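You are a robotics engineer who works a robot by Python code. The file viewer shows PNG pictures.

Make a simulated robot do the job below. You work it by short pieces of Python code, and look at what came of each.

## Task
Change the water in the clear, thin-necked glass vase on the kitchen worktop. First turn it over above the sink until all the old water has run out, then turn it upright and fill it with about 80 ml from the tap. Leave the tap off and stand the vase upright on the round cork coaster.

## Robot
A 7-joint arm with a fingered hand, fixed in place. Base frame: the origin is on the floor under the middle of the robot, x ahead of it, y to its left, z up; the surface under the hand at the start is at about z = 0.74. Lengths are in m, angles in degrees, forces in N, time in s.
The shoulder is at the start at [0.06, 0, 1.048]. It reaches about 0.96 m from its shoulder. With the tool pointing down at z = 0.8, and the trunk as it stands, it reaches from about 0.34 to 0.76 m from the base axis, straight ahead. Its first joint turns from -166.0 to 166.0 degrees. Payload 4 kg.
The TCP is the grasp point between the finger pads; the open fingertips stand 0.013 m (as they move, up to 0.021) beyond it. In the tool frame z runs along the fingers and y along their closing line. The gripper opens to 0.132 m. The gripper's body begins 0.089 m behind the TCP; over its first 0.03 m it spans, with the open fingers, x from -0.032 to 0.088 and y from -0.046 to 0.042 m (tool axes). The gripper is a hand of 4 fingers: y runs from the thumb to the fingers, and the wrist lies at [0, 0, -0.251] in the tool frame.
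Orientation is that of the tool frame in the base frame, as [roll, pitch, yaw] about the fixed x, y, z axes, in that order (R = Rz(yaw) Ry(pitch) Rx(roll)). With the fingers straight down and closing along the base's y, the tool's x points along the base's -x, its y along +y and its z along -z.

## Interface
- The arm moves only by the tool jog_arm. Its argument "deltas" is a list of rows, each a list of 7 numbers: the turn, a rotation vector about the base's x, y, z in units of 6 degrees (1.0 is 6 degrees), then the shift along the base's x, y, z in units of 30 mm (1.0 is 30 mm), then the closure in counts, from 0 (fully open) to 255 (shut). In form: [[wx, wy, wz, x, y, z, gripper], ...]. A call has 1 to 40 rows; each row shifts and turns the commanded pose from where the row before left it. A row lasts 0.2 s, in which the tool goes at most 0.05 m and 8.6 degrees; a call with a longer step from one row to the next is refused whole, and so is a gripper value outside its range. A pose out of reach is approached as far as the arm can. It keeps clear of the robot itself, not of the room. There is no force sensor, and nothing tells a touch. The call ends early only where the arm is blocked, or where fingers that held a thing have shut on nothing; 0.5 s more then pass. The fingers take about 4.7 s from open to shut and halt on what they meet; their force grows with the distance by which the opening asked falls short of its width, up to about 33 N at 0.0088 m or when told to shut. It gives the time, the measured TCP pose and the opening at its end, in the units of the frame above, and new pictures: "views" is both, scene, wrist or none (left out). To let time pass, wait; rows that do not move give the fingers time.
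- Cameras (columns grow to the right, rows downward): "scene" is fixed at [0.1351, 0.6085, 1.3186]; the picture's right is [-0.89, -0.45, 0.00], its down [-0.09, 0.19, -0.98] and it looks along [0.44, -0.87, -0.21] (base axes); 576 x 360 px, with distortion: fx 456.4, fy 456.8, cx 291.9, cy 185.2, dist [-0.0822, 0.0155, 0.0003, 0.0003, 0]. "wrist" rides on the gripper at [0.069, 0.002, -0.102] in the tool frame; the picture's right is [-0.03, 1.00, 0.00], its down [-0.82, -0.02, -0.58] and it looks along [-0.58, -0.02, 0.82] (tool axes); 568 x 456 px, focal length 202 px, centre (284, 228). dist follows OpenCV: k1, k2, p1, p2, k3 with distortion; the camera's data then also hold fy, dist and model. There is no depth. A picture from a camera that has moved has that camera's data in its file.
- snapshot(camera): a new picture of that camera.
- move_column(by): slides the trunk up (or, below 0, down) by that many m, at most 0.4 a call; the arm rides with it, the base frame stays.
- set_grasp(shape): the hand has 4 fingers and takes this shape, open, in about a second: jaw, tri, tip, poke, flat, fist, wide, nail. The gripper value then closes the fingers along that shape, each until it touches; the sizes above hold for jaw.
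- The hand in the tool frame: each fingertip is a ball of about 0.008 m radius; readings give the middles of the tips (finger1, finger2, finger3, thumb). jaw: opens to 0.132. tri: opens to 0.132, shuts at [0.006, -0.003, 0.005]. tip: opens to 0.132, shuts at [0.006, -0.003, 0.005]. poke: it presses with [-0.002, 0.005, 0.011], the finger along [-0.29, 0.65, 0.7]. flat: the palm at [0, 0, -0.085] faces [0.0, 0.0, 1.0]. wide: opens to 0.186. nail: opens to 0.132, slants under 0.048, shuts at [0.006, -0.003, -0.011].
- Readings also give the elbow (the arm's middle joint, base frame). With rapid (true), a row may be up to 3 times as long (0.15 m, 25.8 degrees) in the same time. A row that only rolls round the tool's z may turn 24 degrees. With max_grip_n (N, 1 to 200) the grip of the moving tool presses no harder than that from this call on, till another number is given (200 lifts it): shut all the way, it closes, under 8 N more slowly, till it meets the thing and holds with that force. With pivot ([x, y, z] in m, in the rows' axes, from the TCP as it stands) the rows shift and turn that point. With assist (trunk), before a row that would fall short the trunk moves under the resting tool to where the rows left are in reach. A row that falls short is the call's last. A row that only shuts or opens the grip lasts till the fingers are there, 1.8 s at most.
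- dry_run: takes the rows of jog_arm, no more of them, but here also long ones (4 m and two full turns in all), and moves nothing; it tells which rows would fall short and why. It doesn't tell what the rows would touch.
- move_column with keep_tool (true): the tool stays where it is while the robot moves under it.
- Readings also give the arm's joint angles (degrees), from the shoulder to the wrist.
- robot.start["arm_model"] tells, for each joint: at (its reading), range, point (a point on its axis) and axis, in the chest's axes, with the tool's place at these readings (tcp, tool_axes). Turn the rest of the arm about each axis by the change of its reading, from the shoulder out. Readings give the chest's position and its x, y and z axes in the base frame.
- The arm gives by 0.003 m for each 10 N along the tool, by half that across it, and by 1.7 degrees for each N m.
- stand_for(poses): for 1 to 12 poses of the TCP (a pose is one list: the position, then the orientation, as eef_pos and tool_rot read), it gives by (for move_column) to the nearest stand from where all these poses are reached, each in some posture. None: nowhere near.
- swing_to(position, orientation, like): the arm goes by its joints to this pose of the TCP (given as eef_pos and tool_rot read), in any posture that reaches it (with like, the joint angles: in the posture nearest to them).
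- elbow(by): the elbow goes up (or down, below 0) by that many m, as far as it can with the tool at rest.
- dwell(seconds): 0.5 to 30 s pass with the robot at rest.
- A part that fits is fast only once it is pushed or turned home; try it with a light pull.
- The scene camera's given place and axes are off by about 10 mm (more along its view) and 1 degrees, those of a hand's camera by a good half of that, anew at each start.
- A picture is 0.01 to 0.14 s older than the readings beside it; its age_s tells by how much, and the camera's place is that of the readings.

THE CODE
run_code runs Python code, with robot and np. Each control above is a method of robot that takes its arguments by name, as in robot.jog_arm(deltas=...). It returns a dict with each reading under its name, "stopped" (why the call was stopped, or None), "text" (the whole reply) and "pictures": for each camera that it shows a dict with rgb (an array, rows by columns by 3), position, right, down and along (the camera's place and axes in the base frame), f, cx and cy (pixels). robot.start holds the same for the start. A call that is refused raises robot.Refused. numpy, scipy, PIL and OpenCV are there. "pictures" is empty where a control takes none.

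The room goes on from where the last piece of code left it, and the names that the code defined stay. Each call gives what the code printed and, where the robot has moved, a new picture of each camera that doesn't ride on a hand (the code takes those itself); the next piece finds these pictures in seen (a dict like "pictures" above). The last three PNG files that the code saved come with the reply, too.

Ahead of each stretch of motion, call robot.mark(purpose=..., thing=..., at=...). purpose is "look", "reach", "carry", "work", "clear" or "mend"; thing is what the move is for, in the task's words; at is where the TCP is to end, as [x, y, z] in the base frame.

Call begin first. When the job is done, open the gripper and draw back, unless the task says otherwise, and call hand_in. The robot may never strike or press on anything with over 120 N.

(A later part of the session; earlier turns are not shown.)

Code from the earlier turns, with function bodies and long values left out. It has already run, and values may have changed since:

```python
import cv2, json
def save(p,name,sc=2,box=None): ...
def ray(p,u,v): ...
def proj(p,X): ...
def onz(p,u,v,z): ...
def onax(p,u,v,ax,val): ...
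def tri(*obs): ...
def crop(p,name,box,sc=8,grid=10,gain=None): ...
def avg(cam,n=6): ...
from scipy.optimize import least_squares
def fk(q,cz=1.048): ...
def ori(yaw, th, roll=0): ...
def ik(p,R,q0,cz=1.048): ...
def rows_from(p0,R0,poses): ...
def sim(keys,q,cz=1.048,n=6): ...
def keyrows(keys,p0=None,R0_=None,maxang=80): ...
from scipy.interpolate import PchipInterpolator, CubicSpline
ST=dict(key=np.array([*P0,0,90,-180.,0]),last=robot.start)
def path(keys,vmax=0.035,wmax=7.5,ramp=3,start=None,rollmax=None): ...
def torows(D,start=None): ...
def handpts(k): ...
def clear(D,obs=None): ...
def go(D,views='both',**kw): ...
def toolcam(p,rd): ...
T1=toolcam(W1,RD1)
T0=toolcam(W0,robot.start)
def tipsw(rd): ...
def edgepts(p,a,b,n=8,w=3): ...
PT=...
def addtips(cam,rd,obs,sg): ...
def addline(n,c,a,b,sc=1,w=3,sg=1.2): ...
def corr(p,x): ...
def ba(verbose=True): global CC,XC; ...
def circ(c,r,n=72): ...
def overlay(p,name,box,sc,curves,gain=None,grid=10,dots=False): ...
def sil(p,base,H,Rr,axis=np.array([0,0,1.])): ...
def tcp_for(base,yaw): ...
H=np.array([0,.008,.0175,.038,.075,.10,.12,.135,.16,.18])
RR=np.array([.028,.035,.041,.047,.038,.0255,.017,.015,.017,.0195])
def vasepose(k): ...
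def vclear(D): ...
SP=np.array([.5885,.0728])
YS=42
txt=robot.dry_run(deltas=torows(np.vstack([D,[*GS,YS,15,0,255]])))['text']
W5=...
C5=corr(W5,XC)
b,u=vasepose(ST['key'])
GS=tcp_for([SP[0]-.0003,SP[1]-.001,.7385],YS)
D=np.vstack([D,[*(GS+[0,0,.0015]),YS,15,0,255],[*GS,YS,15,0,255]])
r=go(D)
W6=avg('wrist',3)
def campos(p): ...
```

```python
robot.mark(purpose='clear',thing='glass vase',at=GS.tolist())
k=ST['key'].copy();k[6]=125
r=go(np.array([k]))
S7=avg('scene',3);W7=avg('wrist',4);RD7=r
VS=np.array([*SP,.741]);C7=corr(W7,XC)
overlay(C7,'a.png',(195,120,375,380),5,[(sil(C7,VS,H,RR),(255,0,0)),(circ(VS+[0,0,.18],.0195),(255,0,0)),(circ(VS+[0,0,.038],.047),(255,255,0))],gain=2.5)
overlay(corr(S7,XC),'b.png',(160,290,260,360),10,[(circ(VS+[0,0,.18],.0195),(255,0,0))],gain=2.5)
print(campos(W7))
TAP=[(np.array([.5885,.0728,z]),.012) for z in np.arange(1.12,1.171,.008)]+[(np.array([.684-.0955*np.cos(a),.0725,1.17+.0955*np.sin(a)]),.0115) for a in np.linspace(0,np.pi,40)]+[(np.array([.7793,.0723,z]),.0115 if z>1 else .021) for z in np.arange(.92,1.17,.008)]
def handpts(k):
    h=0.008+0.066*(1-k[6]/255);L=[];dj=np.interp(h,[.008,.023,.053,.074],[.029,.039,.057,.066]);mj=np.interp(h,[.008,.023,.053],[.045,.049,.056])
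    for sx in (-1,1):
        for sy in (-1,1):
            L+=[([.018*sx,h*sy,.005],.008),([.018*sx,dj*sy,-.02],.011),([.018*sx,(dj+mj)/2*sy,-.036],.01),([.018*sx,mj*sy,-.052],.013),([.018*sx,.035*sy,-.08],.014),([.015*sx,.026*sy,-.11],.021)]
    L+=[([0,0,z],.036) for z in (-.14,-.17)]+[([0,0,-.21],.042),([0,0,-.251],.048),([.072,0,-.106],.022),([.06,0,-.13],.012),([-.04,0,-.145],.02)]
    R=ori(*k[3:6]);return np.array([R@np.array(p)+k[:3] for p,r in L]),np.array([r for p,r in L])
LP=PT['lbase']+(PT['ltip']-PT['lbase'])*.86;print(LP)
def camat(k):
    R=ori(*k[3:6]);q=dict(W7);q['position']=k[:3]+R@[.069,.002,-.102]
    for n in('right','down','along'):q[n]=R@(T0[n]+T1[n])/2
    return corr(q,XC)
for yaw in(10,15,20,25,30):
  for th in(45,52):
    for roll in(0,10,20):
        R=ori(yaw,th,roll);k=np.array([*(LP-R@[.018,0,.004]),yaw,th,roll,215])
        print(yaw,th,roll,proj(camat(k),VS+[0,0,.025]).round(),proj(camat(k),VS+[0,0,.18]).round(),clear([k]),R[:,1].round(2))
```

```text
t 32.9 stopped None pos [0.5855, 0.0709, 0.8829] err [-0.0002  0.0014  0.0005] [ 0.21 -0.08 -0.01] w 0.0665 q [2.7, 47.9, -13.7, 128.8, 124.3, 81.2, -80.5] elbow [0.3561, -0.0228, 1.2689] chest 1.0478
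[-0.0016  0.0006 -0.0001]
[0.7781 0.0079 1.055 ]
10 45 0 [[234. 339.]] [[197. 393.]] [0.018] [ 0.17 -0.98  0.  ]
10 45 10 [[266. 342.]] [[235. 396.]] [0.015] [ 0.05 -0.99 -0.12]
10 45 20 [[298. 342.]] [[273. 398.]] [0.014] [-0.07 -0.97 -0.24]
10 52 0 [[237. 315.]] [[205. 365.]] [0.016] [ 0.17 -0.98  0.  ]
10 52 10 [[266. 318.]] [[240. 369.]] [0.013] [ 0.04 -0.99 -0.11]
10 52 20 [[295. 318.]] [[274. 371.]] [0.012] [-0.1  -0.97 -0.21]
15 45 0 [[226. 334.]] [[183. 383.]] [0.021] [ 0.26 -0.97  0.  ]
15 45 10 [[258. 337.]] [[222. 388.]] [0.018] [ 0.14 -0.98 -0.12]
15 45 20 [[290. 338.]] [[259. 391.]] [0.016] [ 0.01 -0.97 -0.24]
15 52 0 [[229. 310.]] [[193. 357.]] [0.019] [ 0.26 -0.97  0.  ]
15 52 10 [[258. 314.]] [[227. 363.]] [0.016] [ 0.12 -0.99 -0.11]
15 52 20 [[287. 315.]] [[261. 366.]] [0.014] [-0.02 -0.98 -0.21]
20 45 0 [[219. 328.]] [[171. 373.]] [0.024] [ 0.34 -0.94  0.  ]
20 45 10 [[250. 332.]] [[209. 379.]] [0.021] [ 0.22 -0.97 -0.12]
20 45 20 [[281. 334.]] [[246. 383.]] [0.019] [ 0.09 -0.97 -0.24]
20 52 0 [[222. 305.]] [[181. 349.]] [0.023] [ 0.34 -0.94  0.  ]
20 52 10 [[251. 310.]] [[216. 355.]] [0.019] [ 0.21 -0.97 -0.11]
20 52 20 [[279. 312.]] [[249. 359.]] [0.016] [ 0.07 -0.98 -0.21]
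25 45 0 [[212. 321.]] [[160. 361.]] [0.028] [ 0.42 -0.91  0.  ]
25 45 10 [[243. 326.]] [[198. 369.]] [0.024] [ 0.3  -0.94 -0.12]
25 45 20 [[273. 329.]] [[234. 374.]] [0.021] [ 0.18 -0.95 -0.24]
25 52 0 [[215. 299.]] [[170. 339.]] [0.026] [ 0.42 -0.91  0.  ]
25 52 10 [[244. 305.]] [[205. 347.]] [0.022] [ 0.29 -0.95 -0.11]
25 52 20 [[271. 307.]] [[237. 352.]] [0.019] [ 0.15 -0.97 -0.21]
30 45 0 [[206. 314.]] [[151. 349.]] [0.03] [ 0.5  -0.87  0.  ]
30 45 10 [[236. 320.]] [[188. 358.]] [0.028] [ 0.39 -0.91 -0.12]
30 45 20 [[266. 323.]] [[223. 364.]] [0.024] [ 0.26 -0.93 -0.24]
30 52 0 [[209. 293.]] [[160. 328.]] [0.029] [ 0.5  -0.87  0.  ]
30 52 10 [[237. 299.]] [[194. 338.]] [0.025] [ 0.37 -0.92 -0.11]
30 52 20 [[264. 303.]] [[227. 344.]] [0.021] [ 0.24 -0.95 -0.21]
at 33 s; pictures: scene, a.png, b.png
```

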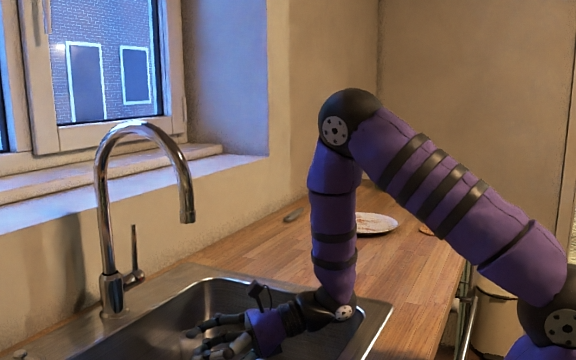

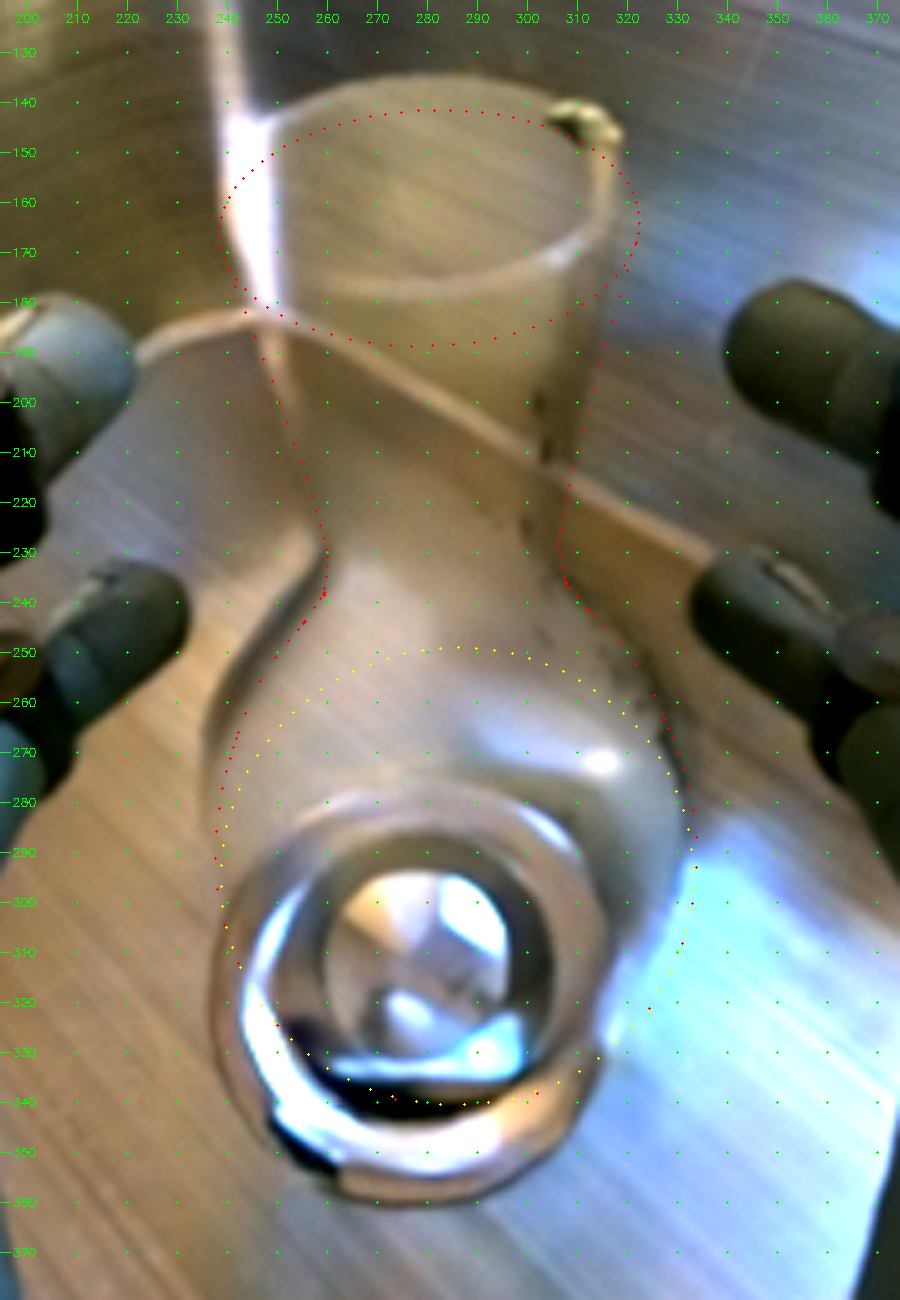

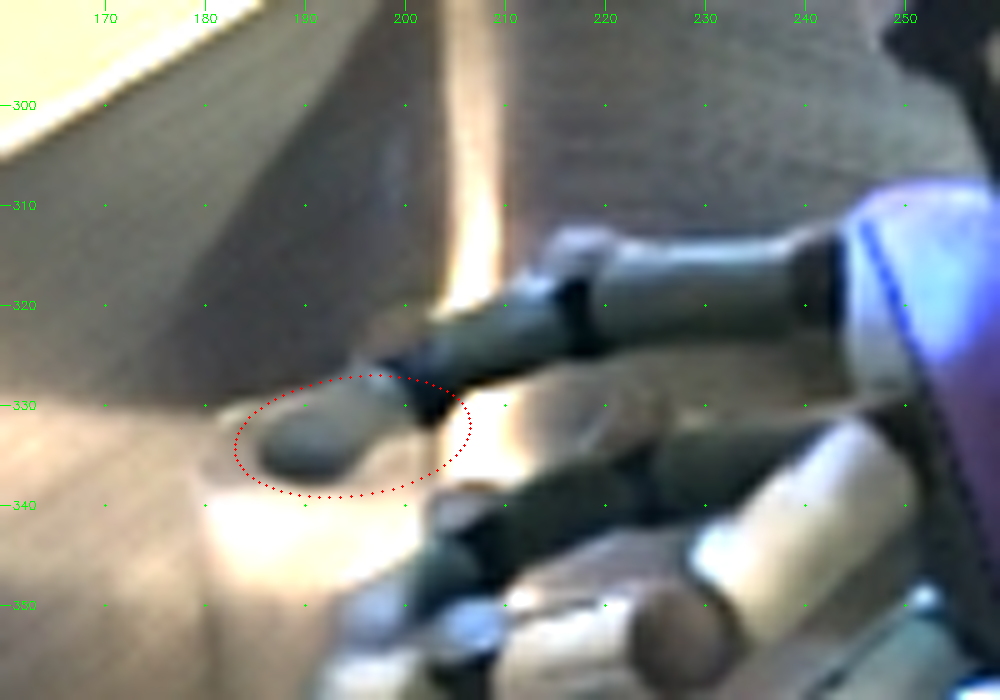

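```python
def ext(c,X):
    uv=proj(c,X);return np.r_[uv.min(0),uv.max(0)]
CS=corr(S7,XC)
f=lambda x:np.r_[(ext(C7,circ(x[:3],x[3]))-[238,134.3,318.7,180.3]),(ext(CS,circ(x[:3],x[3]))[[0,2]]-[179.3,203.7])*2,(x[3]-.02)/.0005,(x[2]-.921)/.002]
o=least_squares(f,[*SP,.921,.02],x_scale=.001);print(o.x,o.fun,o.x[:2]-SP)
VS=np.array([*o.x[:2],.741])
overlay(C7,'a.png',(195,120,375,380),5,[(sil(C7,VS,H,RR),(255,0,0)),(circ(VS+[0,0,.18],.02),(255,0,0)),(circ(VS+[0,0,.038],.047),(255,255,0)),(circ([*SP,.921],.003),(0,255,255))],gain=2.5)
```

```text
[0.592  0.0773 0.9215 0.0198] [-0.8404  1.0402  0.8176 -0.6093  0.1901 -0.5849 -0.3995  0.2517] [0.0035 0.0045]
at 33 s; pictures: a.png
```

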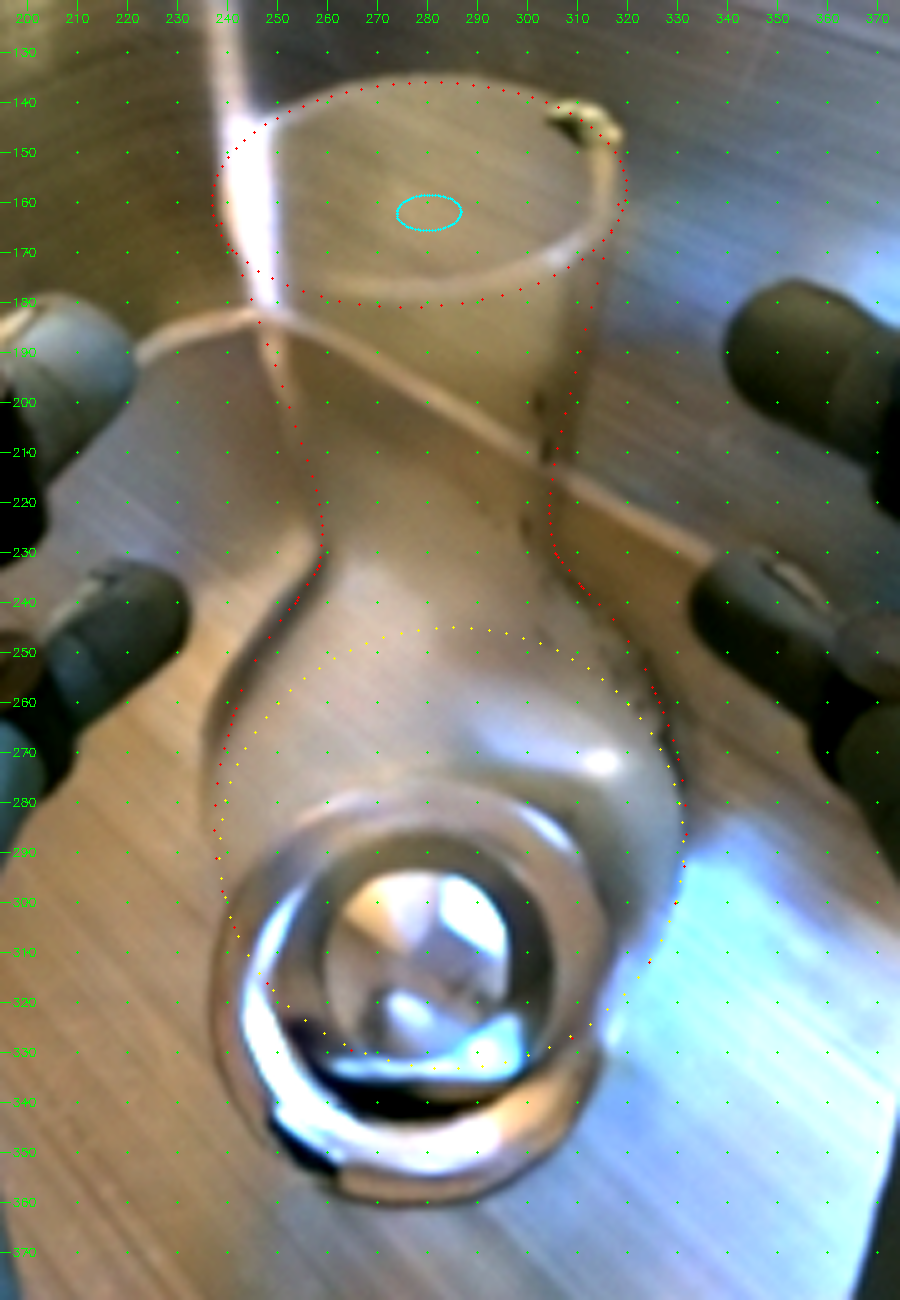

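```python
LO_=(22,50,15);RL=ori(*LO_);GL=LP-RL@[.018,0,.004]
VO=[(VS+[0,0,h],float(PchipInterpolator(H,RR)(h))) for h in np.arange(.03,.175,.008)]
LV=[(PT['lbase']+(PT['ltip']-PT['lbase'])*s,.0045) for s in np.linspace(0,1,20)]
RIM=[(np.array([.347,y,.908]),.003) for y in np.arange(-.13,.28,.01)]+[(np.array([x,-.168,.908]),.003) for x in np.arange(.38,.7,.01)]+[(np.array([.725,y,.908]),.003) for y in np.arange(-.13,.28,.01)]+[(np.array([.36,-.155,.908]),.003)]
D=path([[.558,.040,.912,41,20,0,125],[.585,-.02,1.0,34,33,5,140],[*(GL-RL[:,2]*.05+[-.005,0,-.012]),*LO_,175],[*GL,*LO_,180]],vmax=.027,wmax=6,ramp=3)
print(GL,len(D));print(clear(D));print(clear(D,VO));print(clear(D,LV));print(clear(D,RIM));print(robot.dry_run(deltas=torows(D))['text'])
```

```text
[0.7616 0.0062 1.0469] 17
[0.131 0.13  0.128 0.118 0.111 0.106 0.103 0.079 0.054 0.038 0.038 0.041 0.055 0.039 0.027 0.019 0.015]
[0.016 0.019 0.025 0.031 0.041 0.052 0.067 0.08  0.091 0.105 0.122 0.14  0.158 0.173 0.174 0.172 0.171]
[0.169 0.174 0.179 0.176 0.171 0.168 0.164 0.153 0.136 0.116 0.095 0.074 0.051 0.029 0.017 0.015 0.015]
[0.019 0.021 0.033 0.063 0.083 0.093 0.1   0.118 0.133 0.131 0.131 0.132 0.134 0.133 0.124 0.116 0.112]
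every row is in reach
fingertips at the last pose, as now bent (base frame): [[0.787, -0.03, 1.047], [0.758, -0.032, 1.025], [0.744, 0.047, 1.039], [0.772, 0.049, 1.061]]
at 33 s; pictures: scene
```

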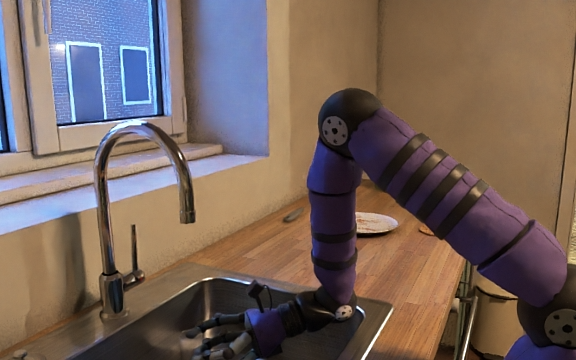

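```python
robot.mark(purpose='reach',thing='tap lever',at=GL.tolist())
r=go(D)
S8=avg('scene',4);W8=avg('wrist',6);RD8=r;C8=corr(W8,XC)
print(campos(W8),r['fingertips'])
LL=np.array([p for p,_ in LV])
overlay(C8,'w.png',(100,100,470,440),4,[(LL,(255,0,0)),(tipsw(r),(0,255,255)),(circ(VS+[0,0,.18],.02,24),(255,0,0)),(circ(VS+[0,0,.038],.047,24),(255,255,0))],grid=20)
overlay(corr(S8,XC),'s.png',(85,150,235,310),7,[(LL,(255,0,0)),(tipsw(r),(0,255,255))])
```

```text
t 36.8 stopped None pos [0.7624, 0.0071, 1.0477] err [0.0008 0.0009 0.0008] [ 0.11  0.09 -0.13] w 0.0392 q [-14.7, 37.1, -32.5, 79.5, 58.4, 43.9, 41.3] elbow [0.3049, 0.045, 1.3231] chest 1.0482
[0.0001 0.0011 0.0015] [[0.018, 0.0272, 0.0063], [-0.0176, 0.0288, 0.0053], [-0.018, -0.0278, 0.0047], [0.018, -0.0282, 0.0051]]
at 37 s; pictures: scene, w.png, s.png
```

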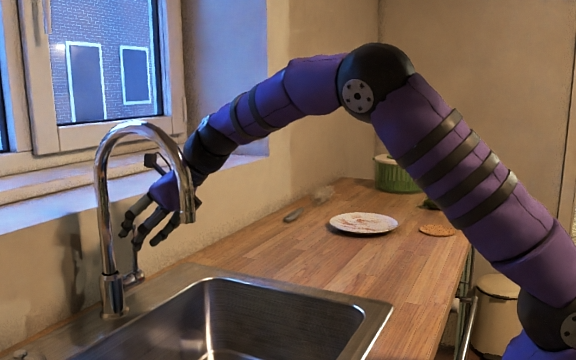

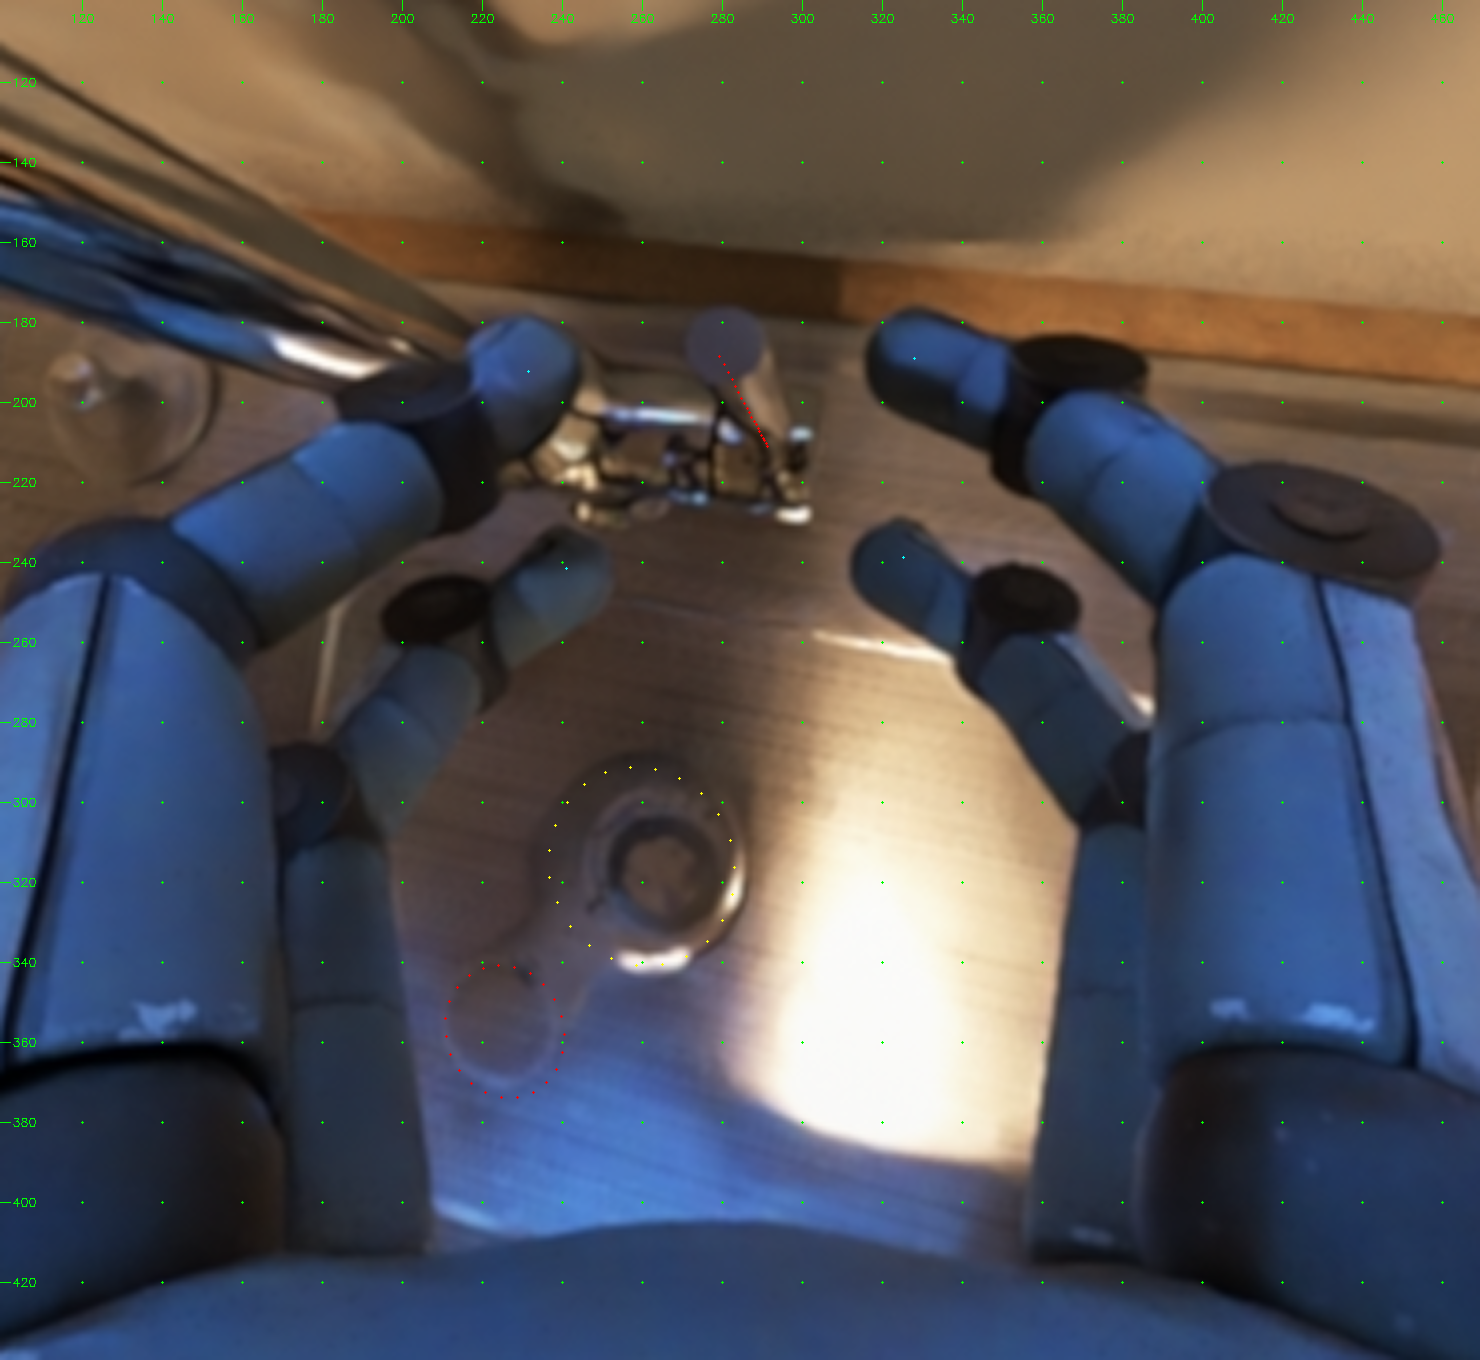

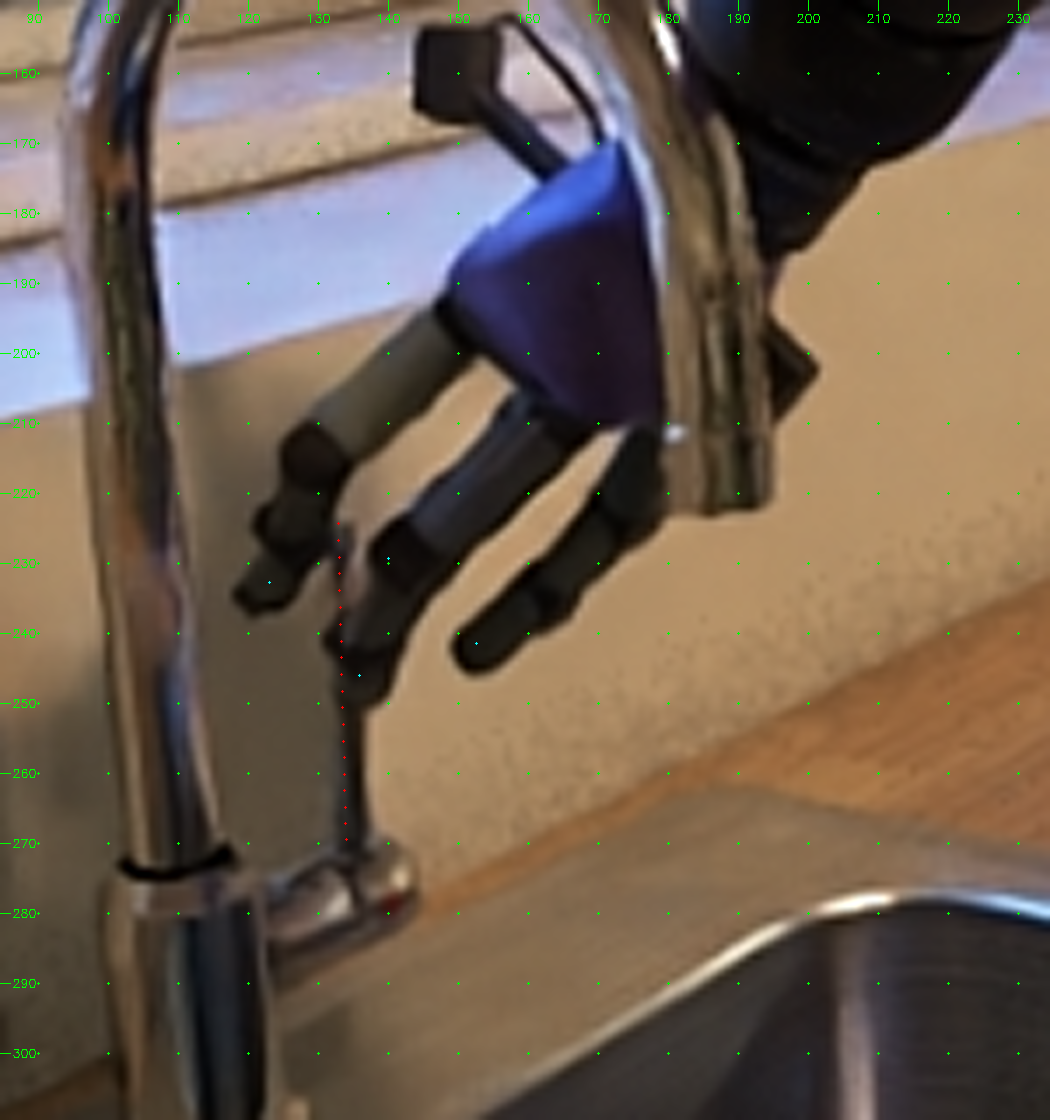

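```python
GL0=GL+[0.0003,-.0015,0]
def lev(d,g=255): return np.array([*(GL0+[0,-d,-.13*d-d*d/.19]),*LO_,g])
robot.mark(purpose='work',thing='tap lever: open the tap a little',at=lev(.006)[:3].tolist())
r=go(np.array([lev(0,200),lev(0)]),max_grip_n=9);FR=[(r['time_s'],0,r)]
WB=avg('wrist',5);SB=avg('scene',3)
print(r['fingertips'])
r=go(np.array([lev(.0015),lev(.003)]));FR.append((r['time_s'],.003,r))
print(r['fingertips'])
W9=r['pictures']['wrist'];S9=r['pictures']['scene']
save(np.hstack([p['rgb'][160:390,200:350] for p in(WB,W9)]),'a.png',5)
save(np.hstack([p['rgb'][200:360,105:225] for p in(SB,S9)]),'b.png',6)
```

```text
t 40.0 stopped None pos [0.7625, 0.0057, 1.0471] err [0.0006 0.001  0.0002] [ 0.04 -0.02 -0.09] w 0.0065 q [-14.4, 37.2, -32.5, 79.3, 58.4, 44.0, 41.2] elbow [0.3063, 0.0452, 1.3207] chest 1.0481
[[0.0176, 0.011, 0.0051], [-0.0178, 0.0044, 0.004], [-0.0182, -0.0074, 0.0043], [0.0182, -0.012, 0.0042]]
t 40.6 stopped None pos [0.7626, 0.0042, 1.0461] err [ 0.0007  0.0025 -0.0003] [-0.13  0.17 -0.12] w 0.0066 q [-14.2, 37.2, -32.4, 79.2, 58.4, 44.2, 41.0] elbow [0.3091, 0.0388, 1.326] chest 1.0481
[[0.0188, 0.0099, 0.0053], [-0.0178, 0.0044, 0.004], [-0.0182, -0.0074, 0.0043], [0.0194, -0.0127, 0.0044]]
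at 41 s; pictures: scene, a.png, b.png
```

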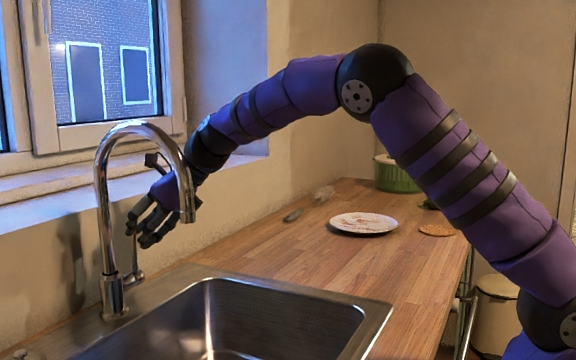

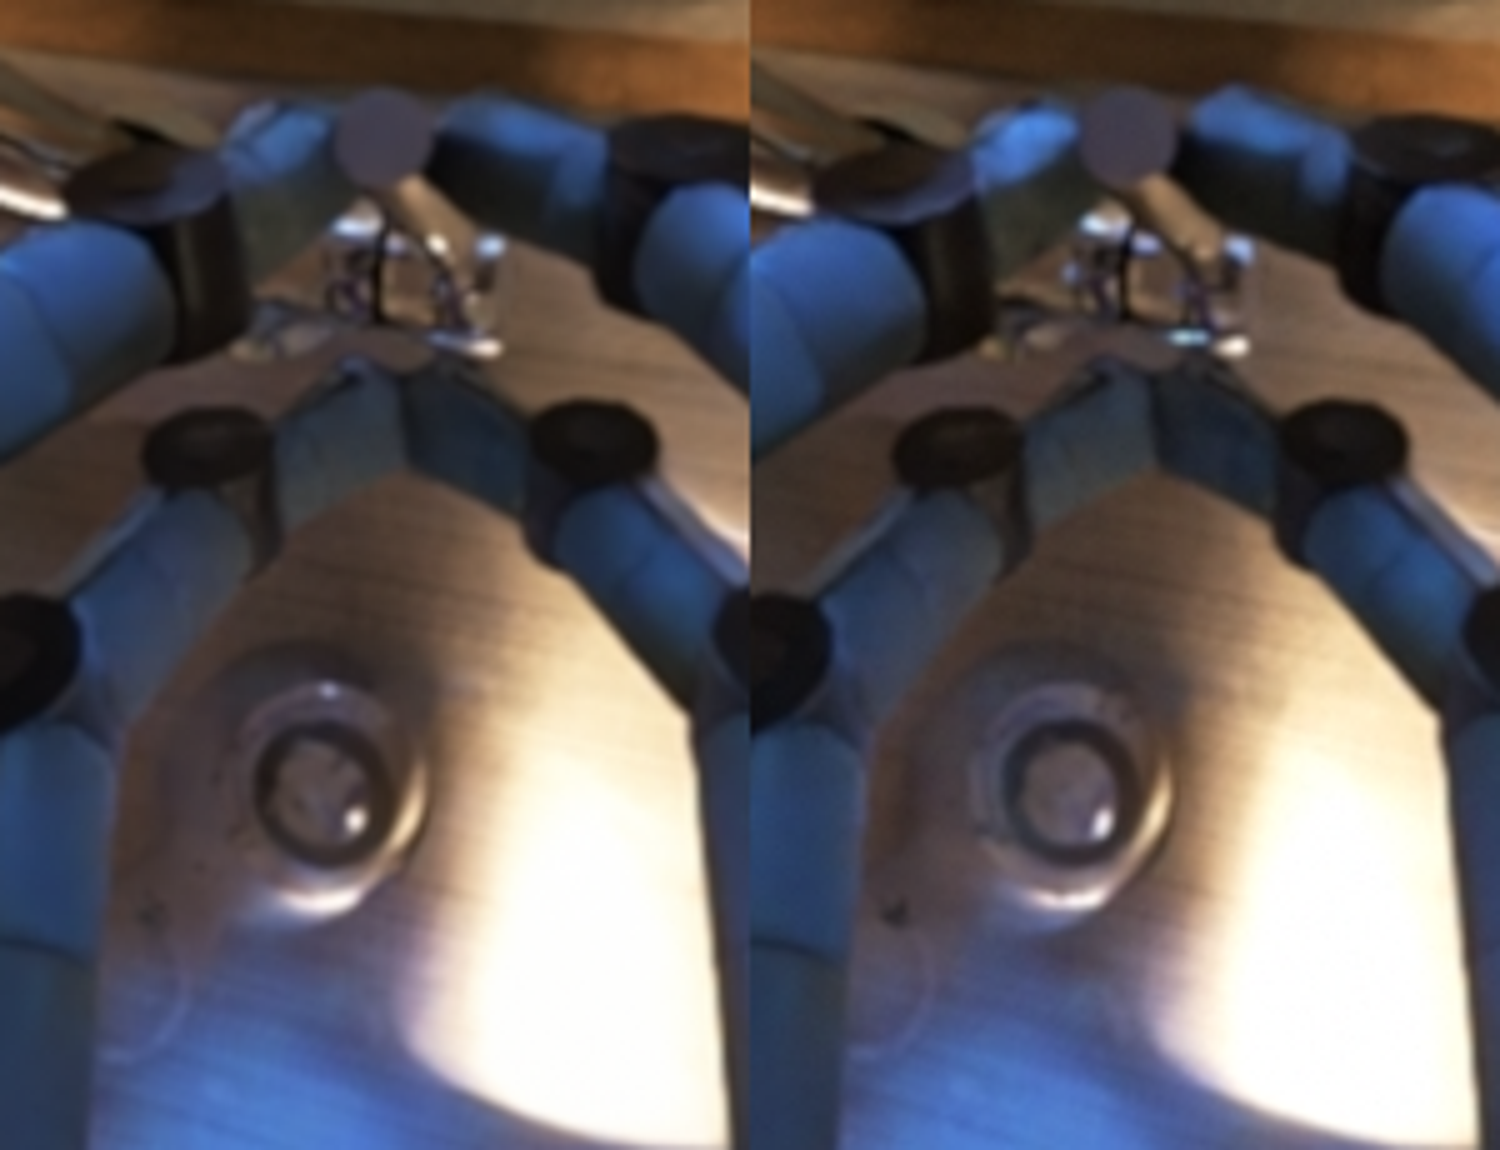

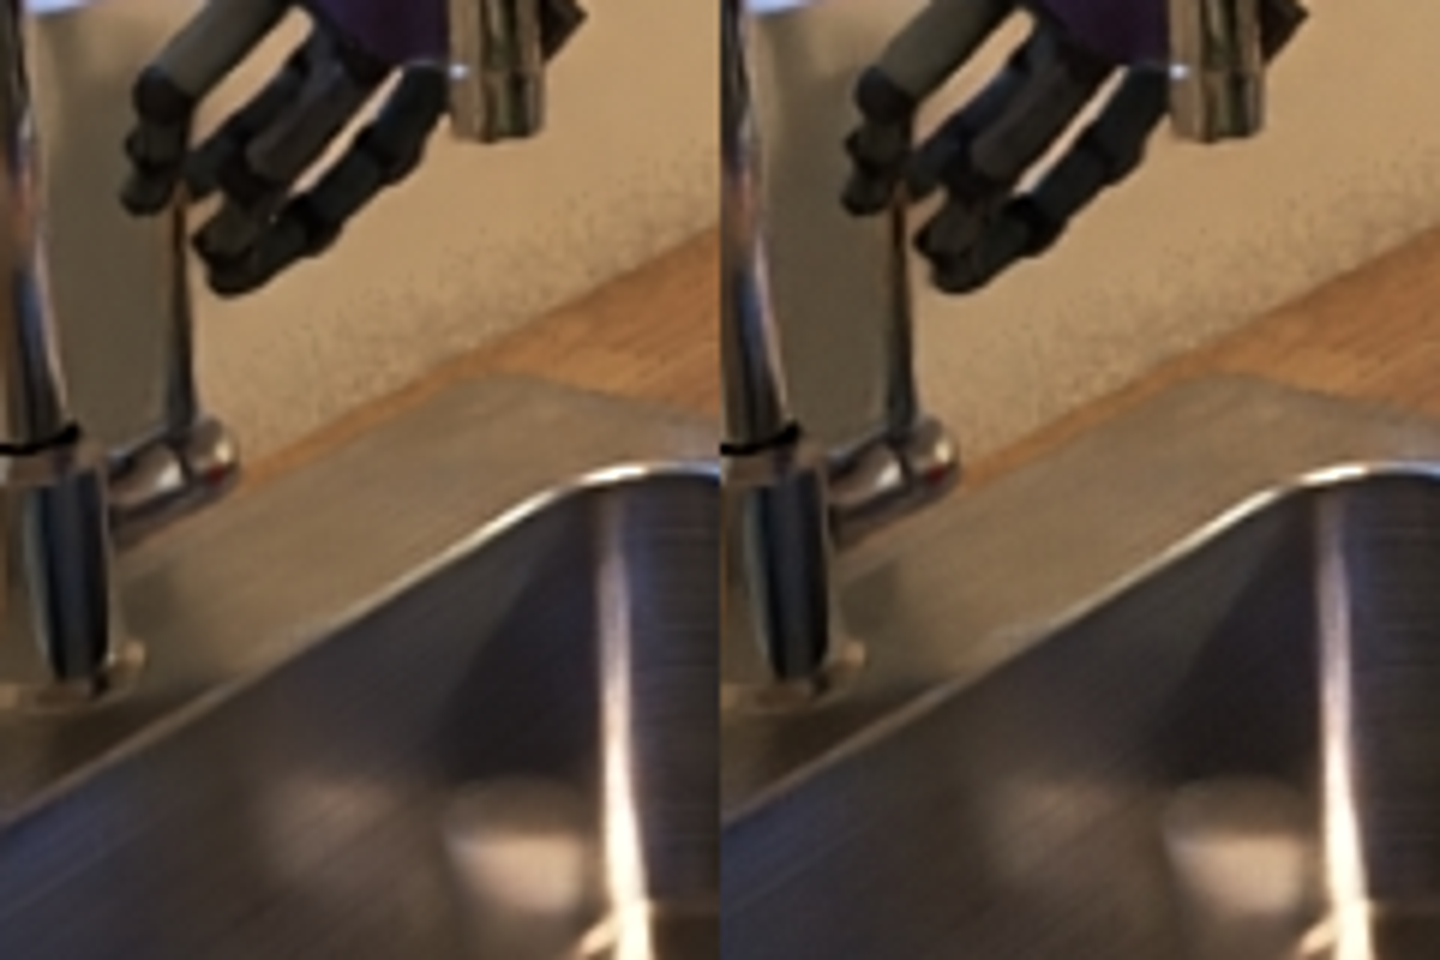

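```python
def shift(a,b,box):
    x0,y0,x1,y1=box
    A=cv2.cvtColor(a['rgb'],cv2.COLOR_RGB2GRAY).astype(np.float32);B=cv2.cvtColor(b['rgb'],cv2.COLOR_RGB2GRAY).astype(np.float32)
    m=cv2.matchTemplate(B[max(y0-20,0):y1+20,max(x0-20,0):x1+20],A[y0:y1,x0:x1],cv2.TM_CCOEFF_NORMED);_,_,_,l=cv2.minMaxLoc(m)
    M=np.array([[1,0,max(x0-20,0)+l[0]],[0,1,max(y0-20,0)+l[1]]],np.float32)
    try: _,M=cv2.findTransformECC(A[y0:y1,x0:x1],B,M,cv2.MOTION_TRANSLATION,(3,100,1e-6),None,1)
    except Exception as e: pass
    return (M[:,2]-[x0,y0]).round(2)
W9=avg('wrist',5);S9=avg('scene',3)
BX=dict(top=(264,175,290,200),hub=(262,202,282,228),drain=(243,296,288,345),knob=(108,170,150,212),col=(20,90,120,190))
for n,bx in BX.items(): print(n,shift(W8,WB,bx),shift(WB,W9,bx))
print(W8['position'],WB['position'],W9['position'],shift(SB,S9,(140,140,180,205)))
save(np.hstack([p['rgb'][165:245,245:320] for p in(W8,WB,W9)]),'a.png',8);save(W9,'w.png',2)
```

```text
top [-4.9   0.94] [-0.74  0.06]
hub [2.77 1.89] [-0.57 -0.35]
drain [-0.99 -0.02] [-0.61 -0.16]
knob [-2.8   1.46] [-4.21 -2.03]
col [-4.55  3.55] [-1.37 -1.06]
[ 0.7553 -0.0166  1.169 ] [ 0.756  -0.0184  1.1671] [ 0.7569 -0.0202  1.1686] [0.26 0.01]
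at 41 s; pictures: a.png, w.png
```

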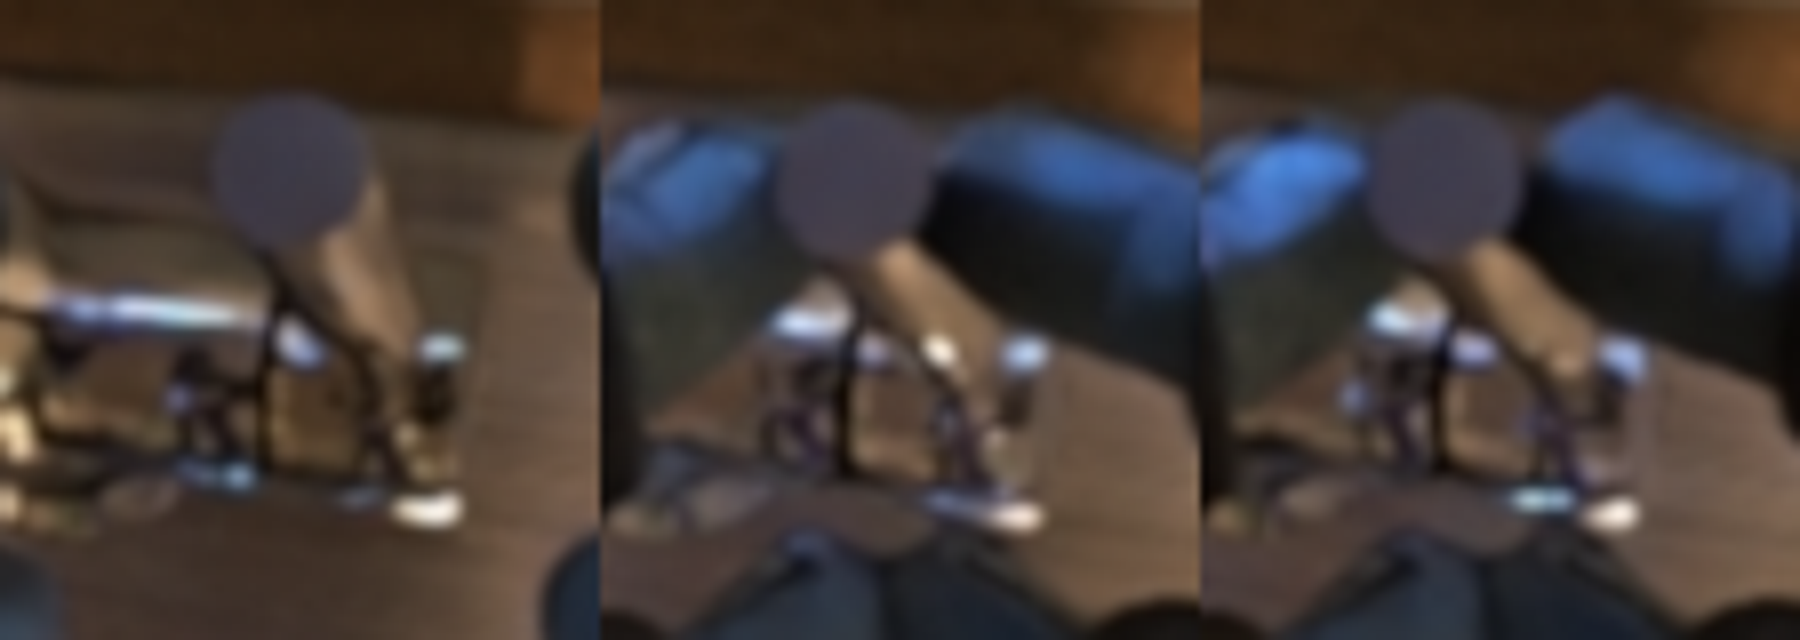

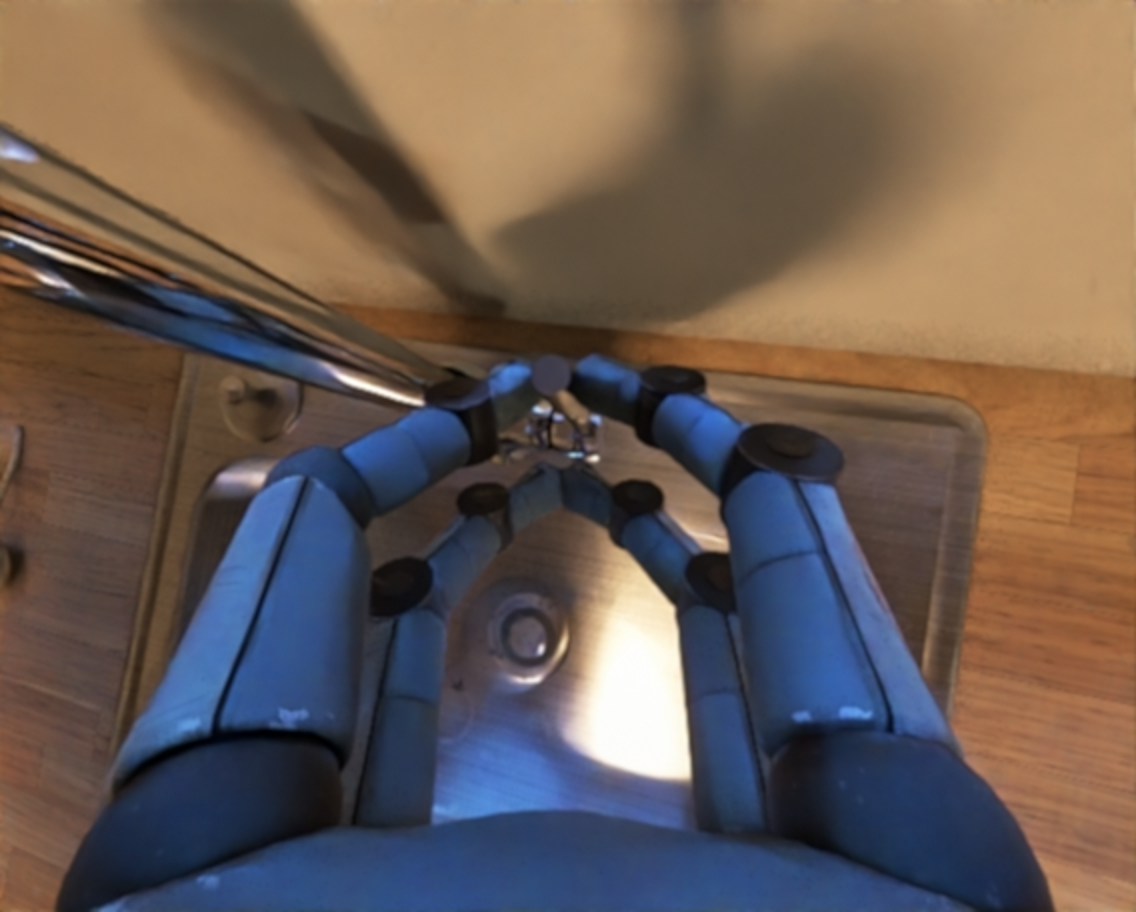

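```python
RLV=LP[2]-.9615
def lev2(a,g=255):
    a=np.radians(a);return np.array([*(GL0+[-RLV*np.sin(a),0,-RLV*(1-np.cos(a))]),*LO_,g])
robot.mark(purpose='work',thing='tap lever: open the tap a little',at=lev2(6)[:3].tolist())
r=go(np.array([lev2(.8),lev2(2.5)]),max_grip_n=14);FR.append((r['time_s'],2.5,r))
print(r['fingertips'])
W10=r['pictures']['wrist'];S10=r['pictures']['scene']
save(np.hstack([p['rgb'][160:390,200:350] for p in(WB,W10)]),'a.png',5)
save(np.hstack([p['rgb'][200:360,105:225] for p in(SB,S10)]),'b.png',6)
print(shift(WB,W10,BX['top']),shift(WB,W10,BX['drain']),shift(WB,W10,(440,185,500,230)))
```

```text
t 41.3 stopped None pos [0.7604, 0.0044, 1.0472] err [ 0.0025 -0.0003  0.0004] [-0.04 -0.02 -0.25] w 0.0058 q [-14.6, 36.6, -32.4, 80.3, 58.3, 43.6, 40.9] elbow [0.3028, 0.0406, 1.3269] chest 1.0481
[[0.0188, 0.0099, 0.0053], [-0.0178, 0.0032, 0.0037], [-0.0182, -0.0074, 0.0043], [0.0184, -0.0126, 0.0032]]
[-0.32  0.03] [ 0.41 -2.4 ] [ 0.39 -3.16]
at 41 s; pictures: scene, a.png, b.png
```

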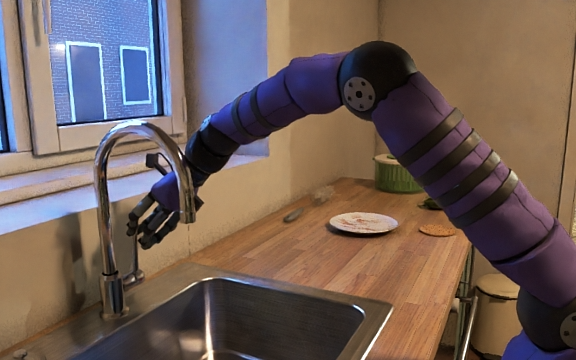

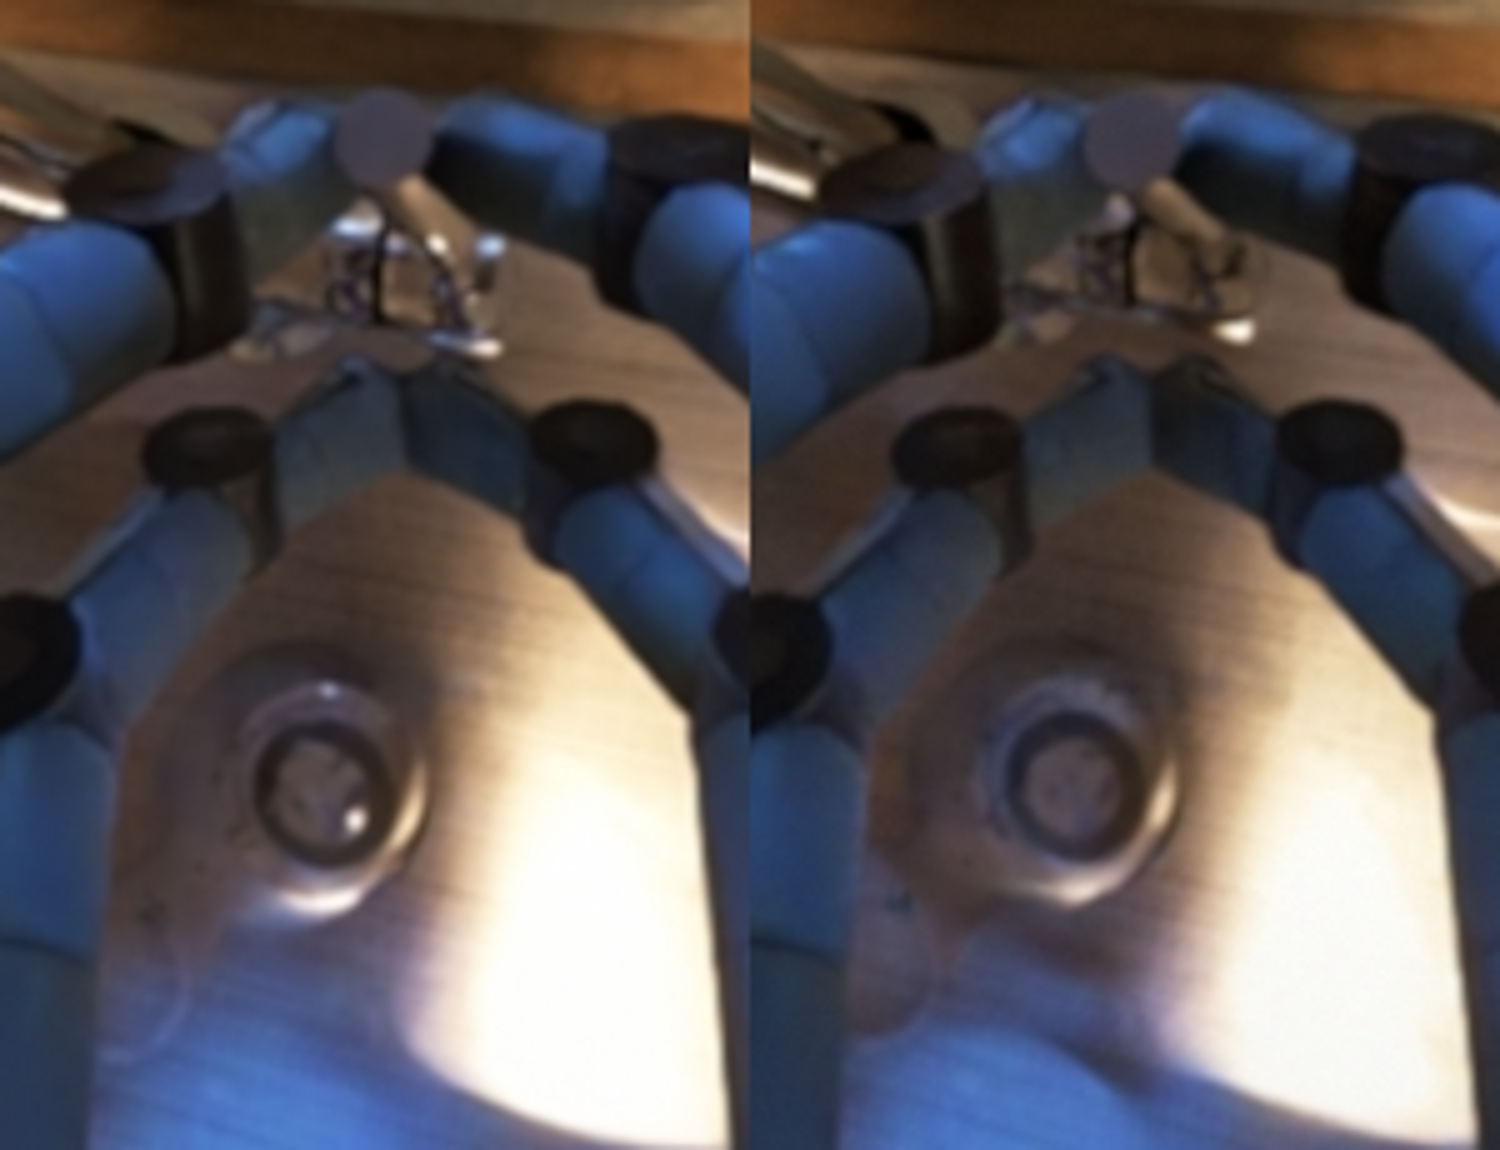

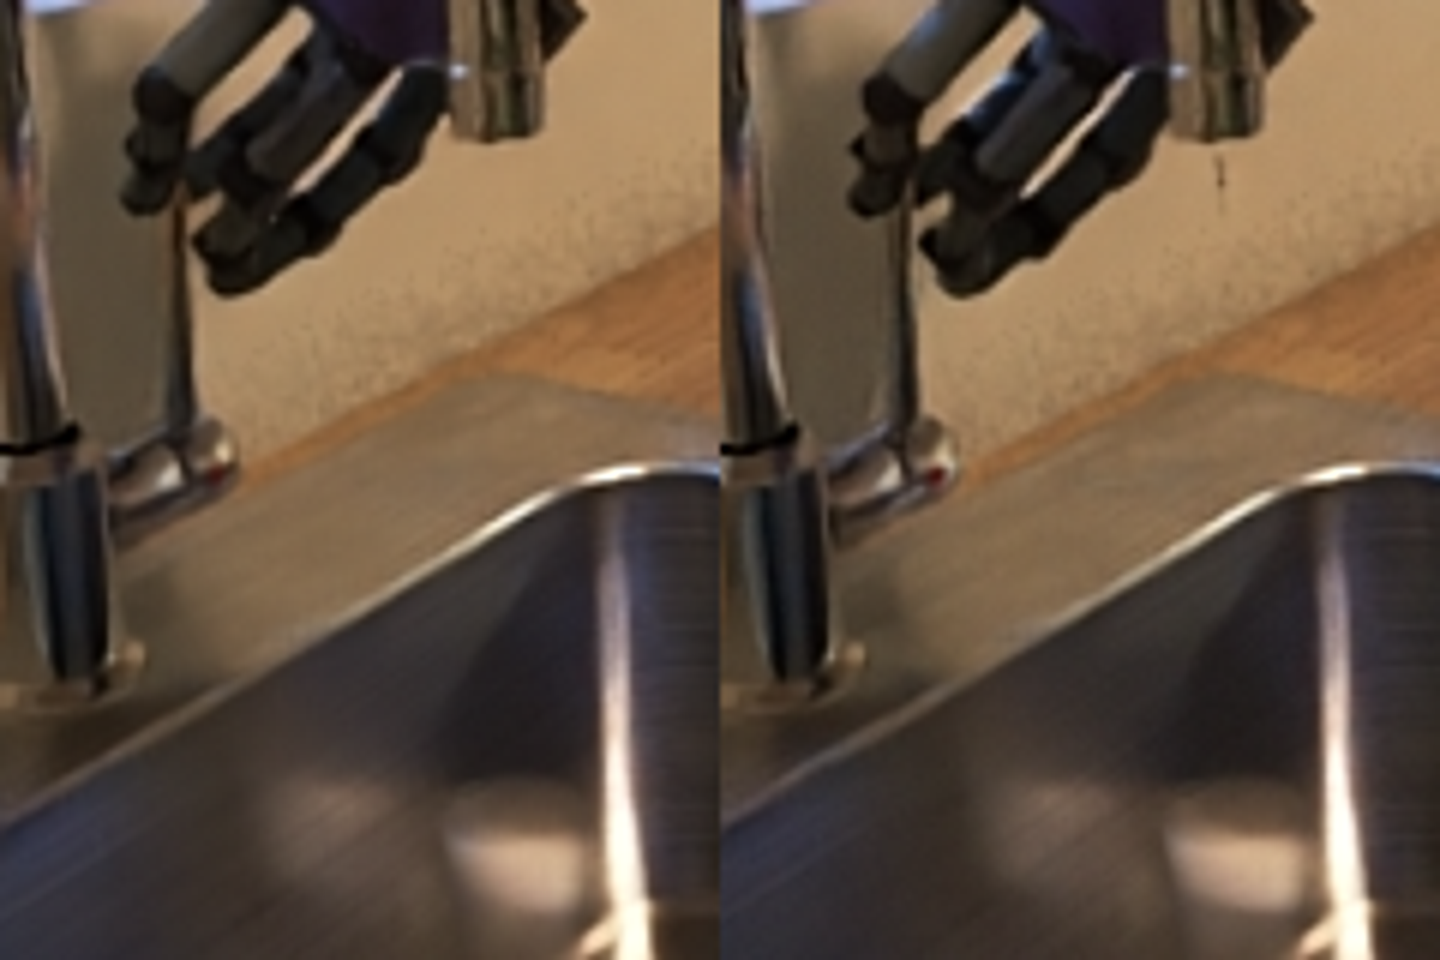

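```python
SEQ=[]
def snap(t):
    a=robot.snapshot(camera='scene');b=robot.snapshot(camera='wrist');SEQ.append((t,a['pictures']['scene'],b['pictures']['wrist']))
r=robot.dwell(seconds=.5);snap(r['time_s']);print(r['time_s'],r['eef_pos'])
save(np.hstack([p['rgb'][270:390,200:310] for p in(WB,SEQ[-1][2])]),'a.png',7)
save(np.hstack([p['rgb'][200:360,105:225] for p in(seen['scene'],SEQ[-1][1])]),'b.png',6)
```

```text
45.4 [0.7601, 0.0043, 1.0472]
at 46 s; pictures: scene, a.png, b.png
```

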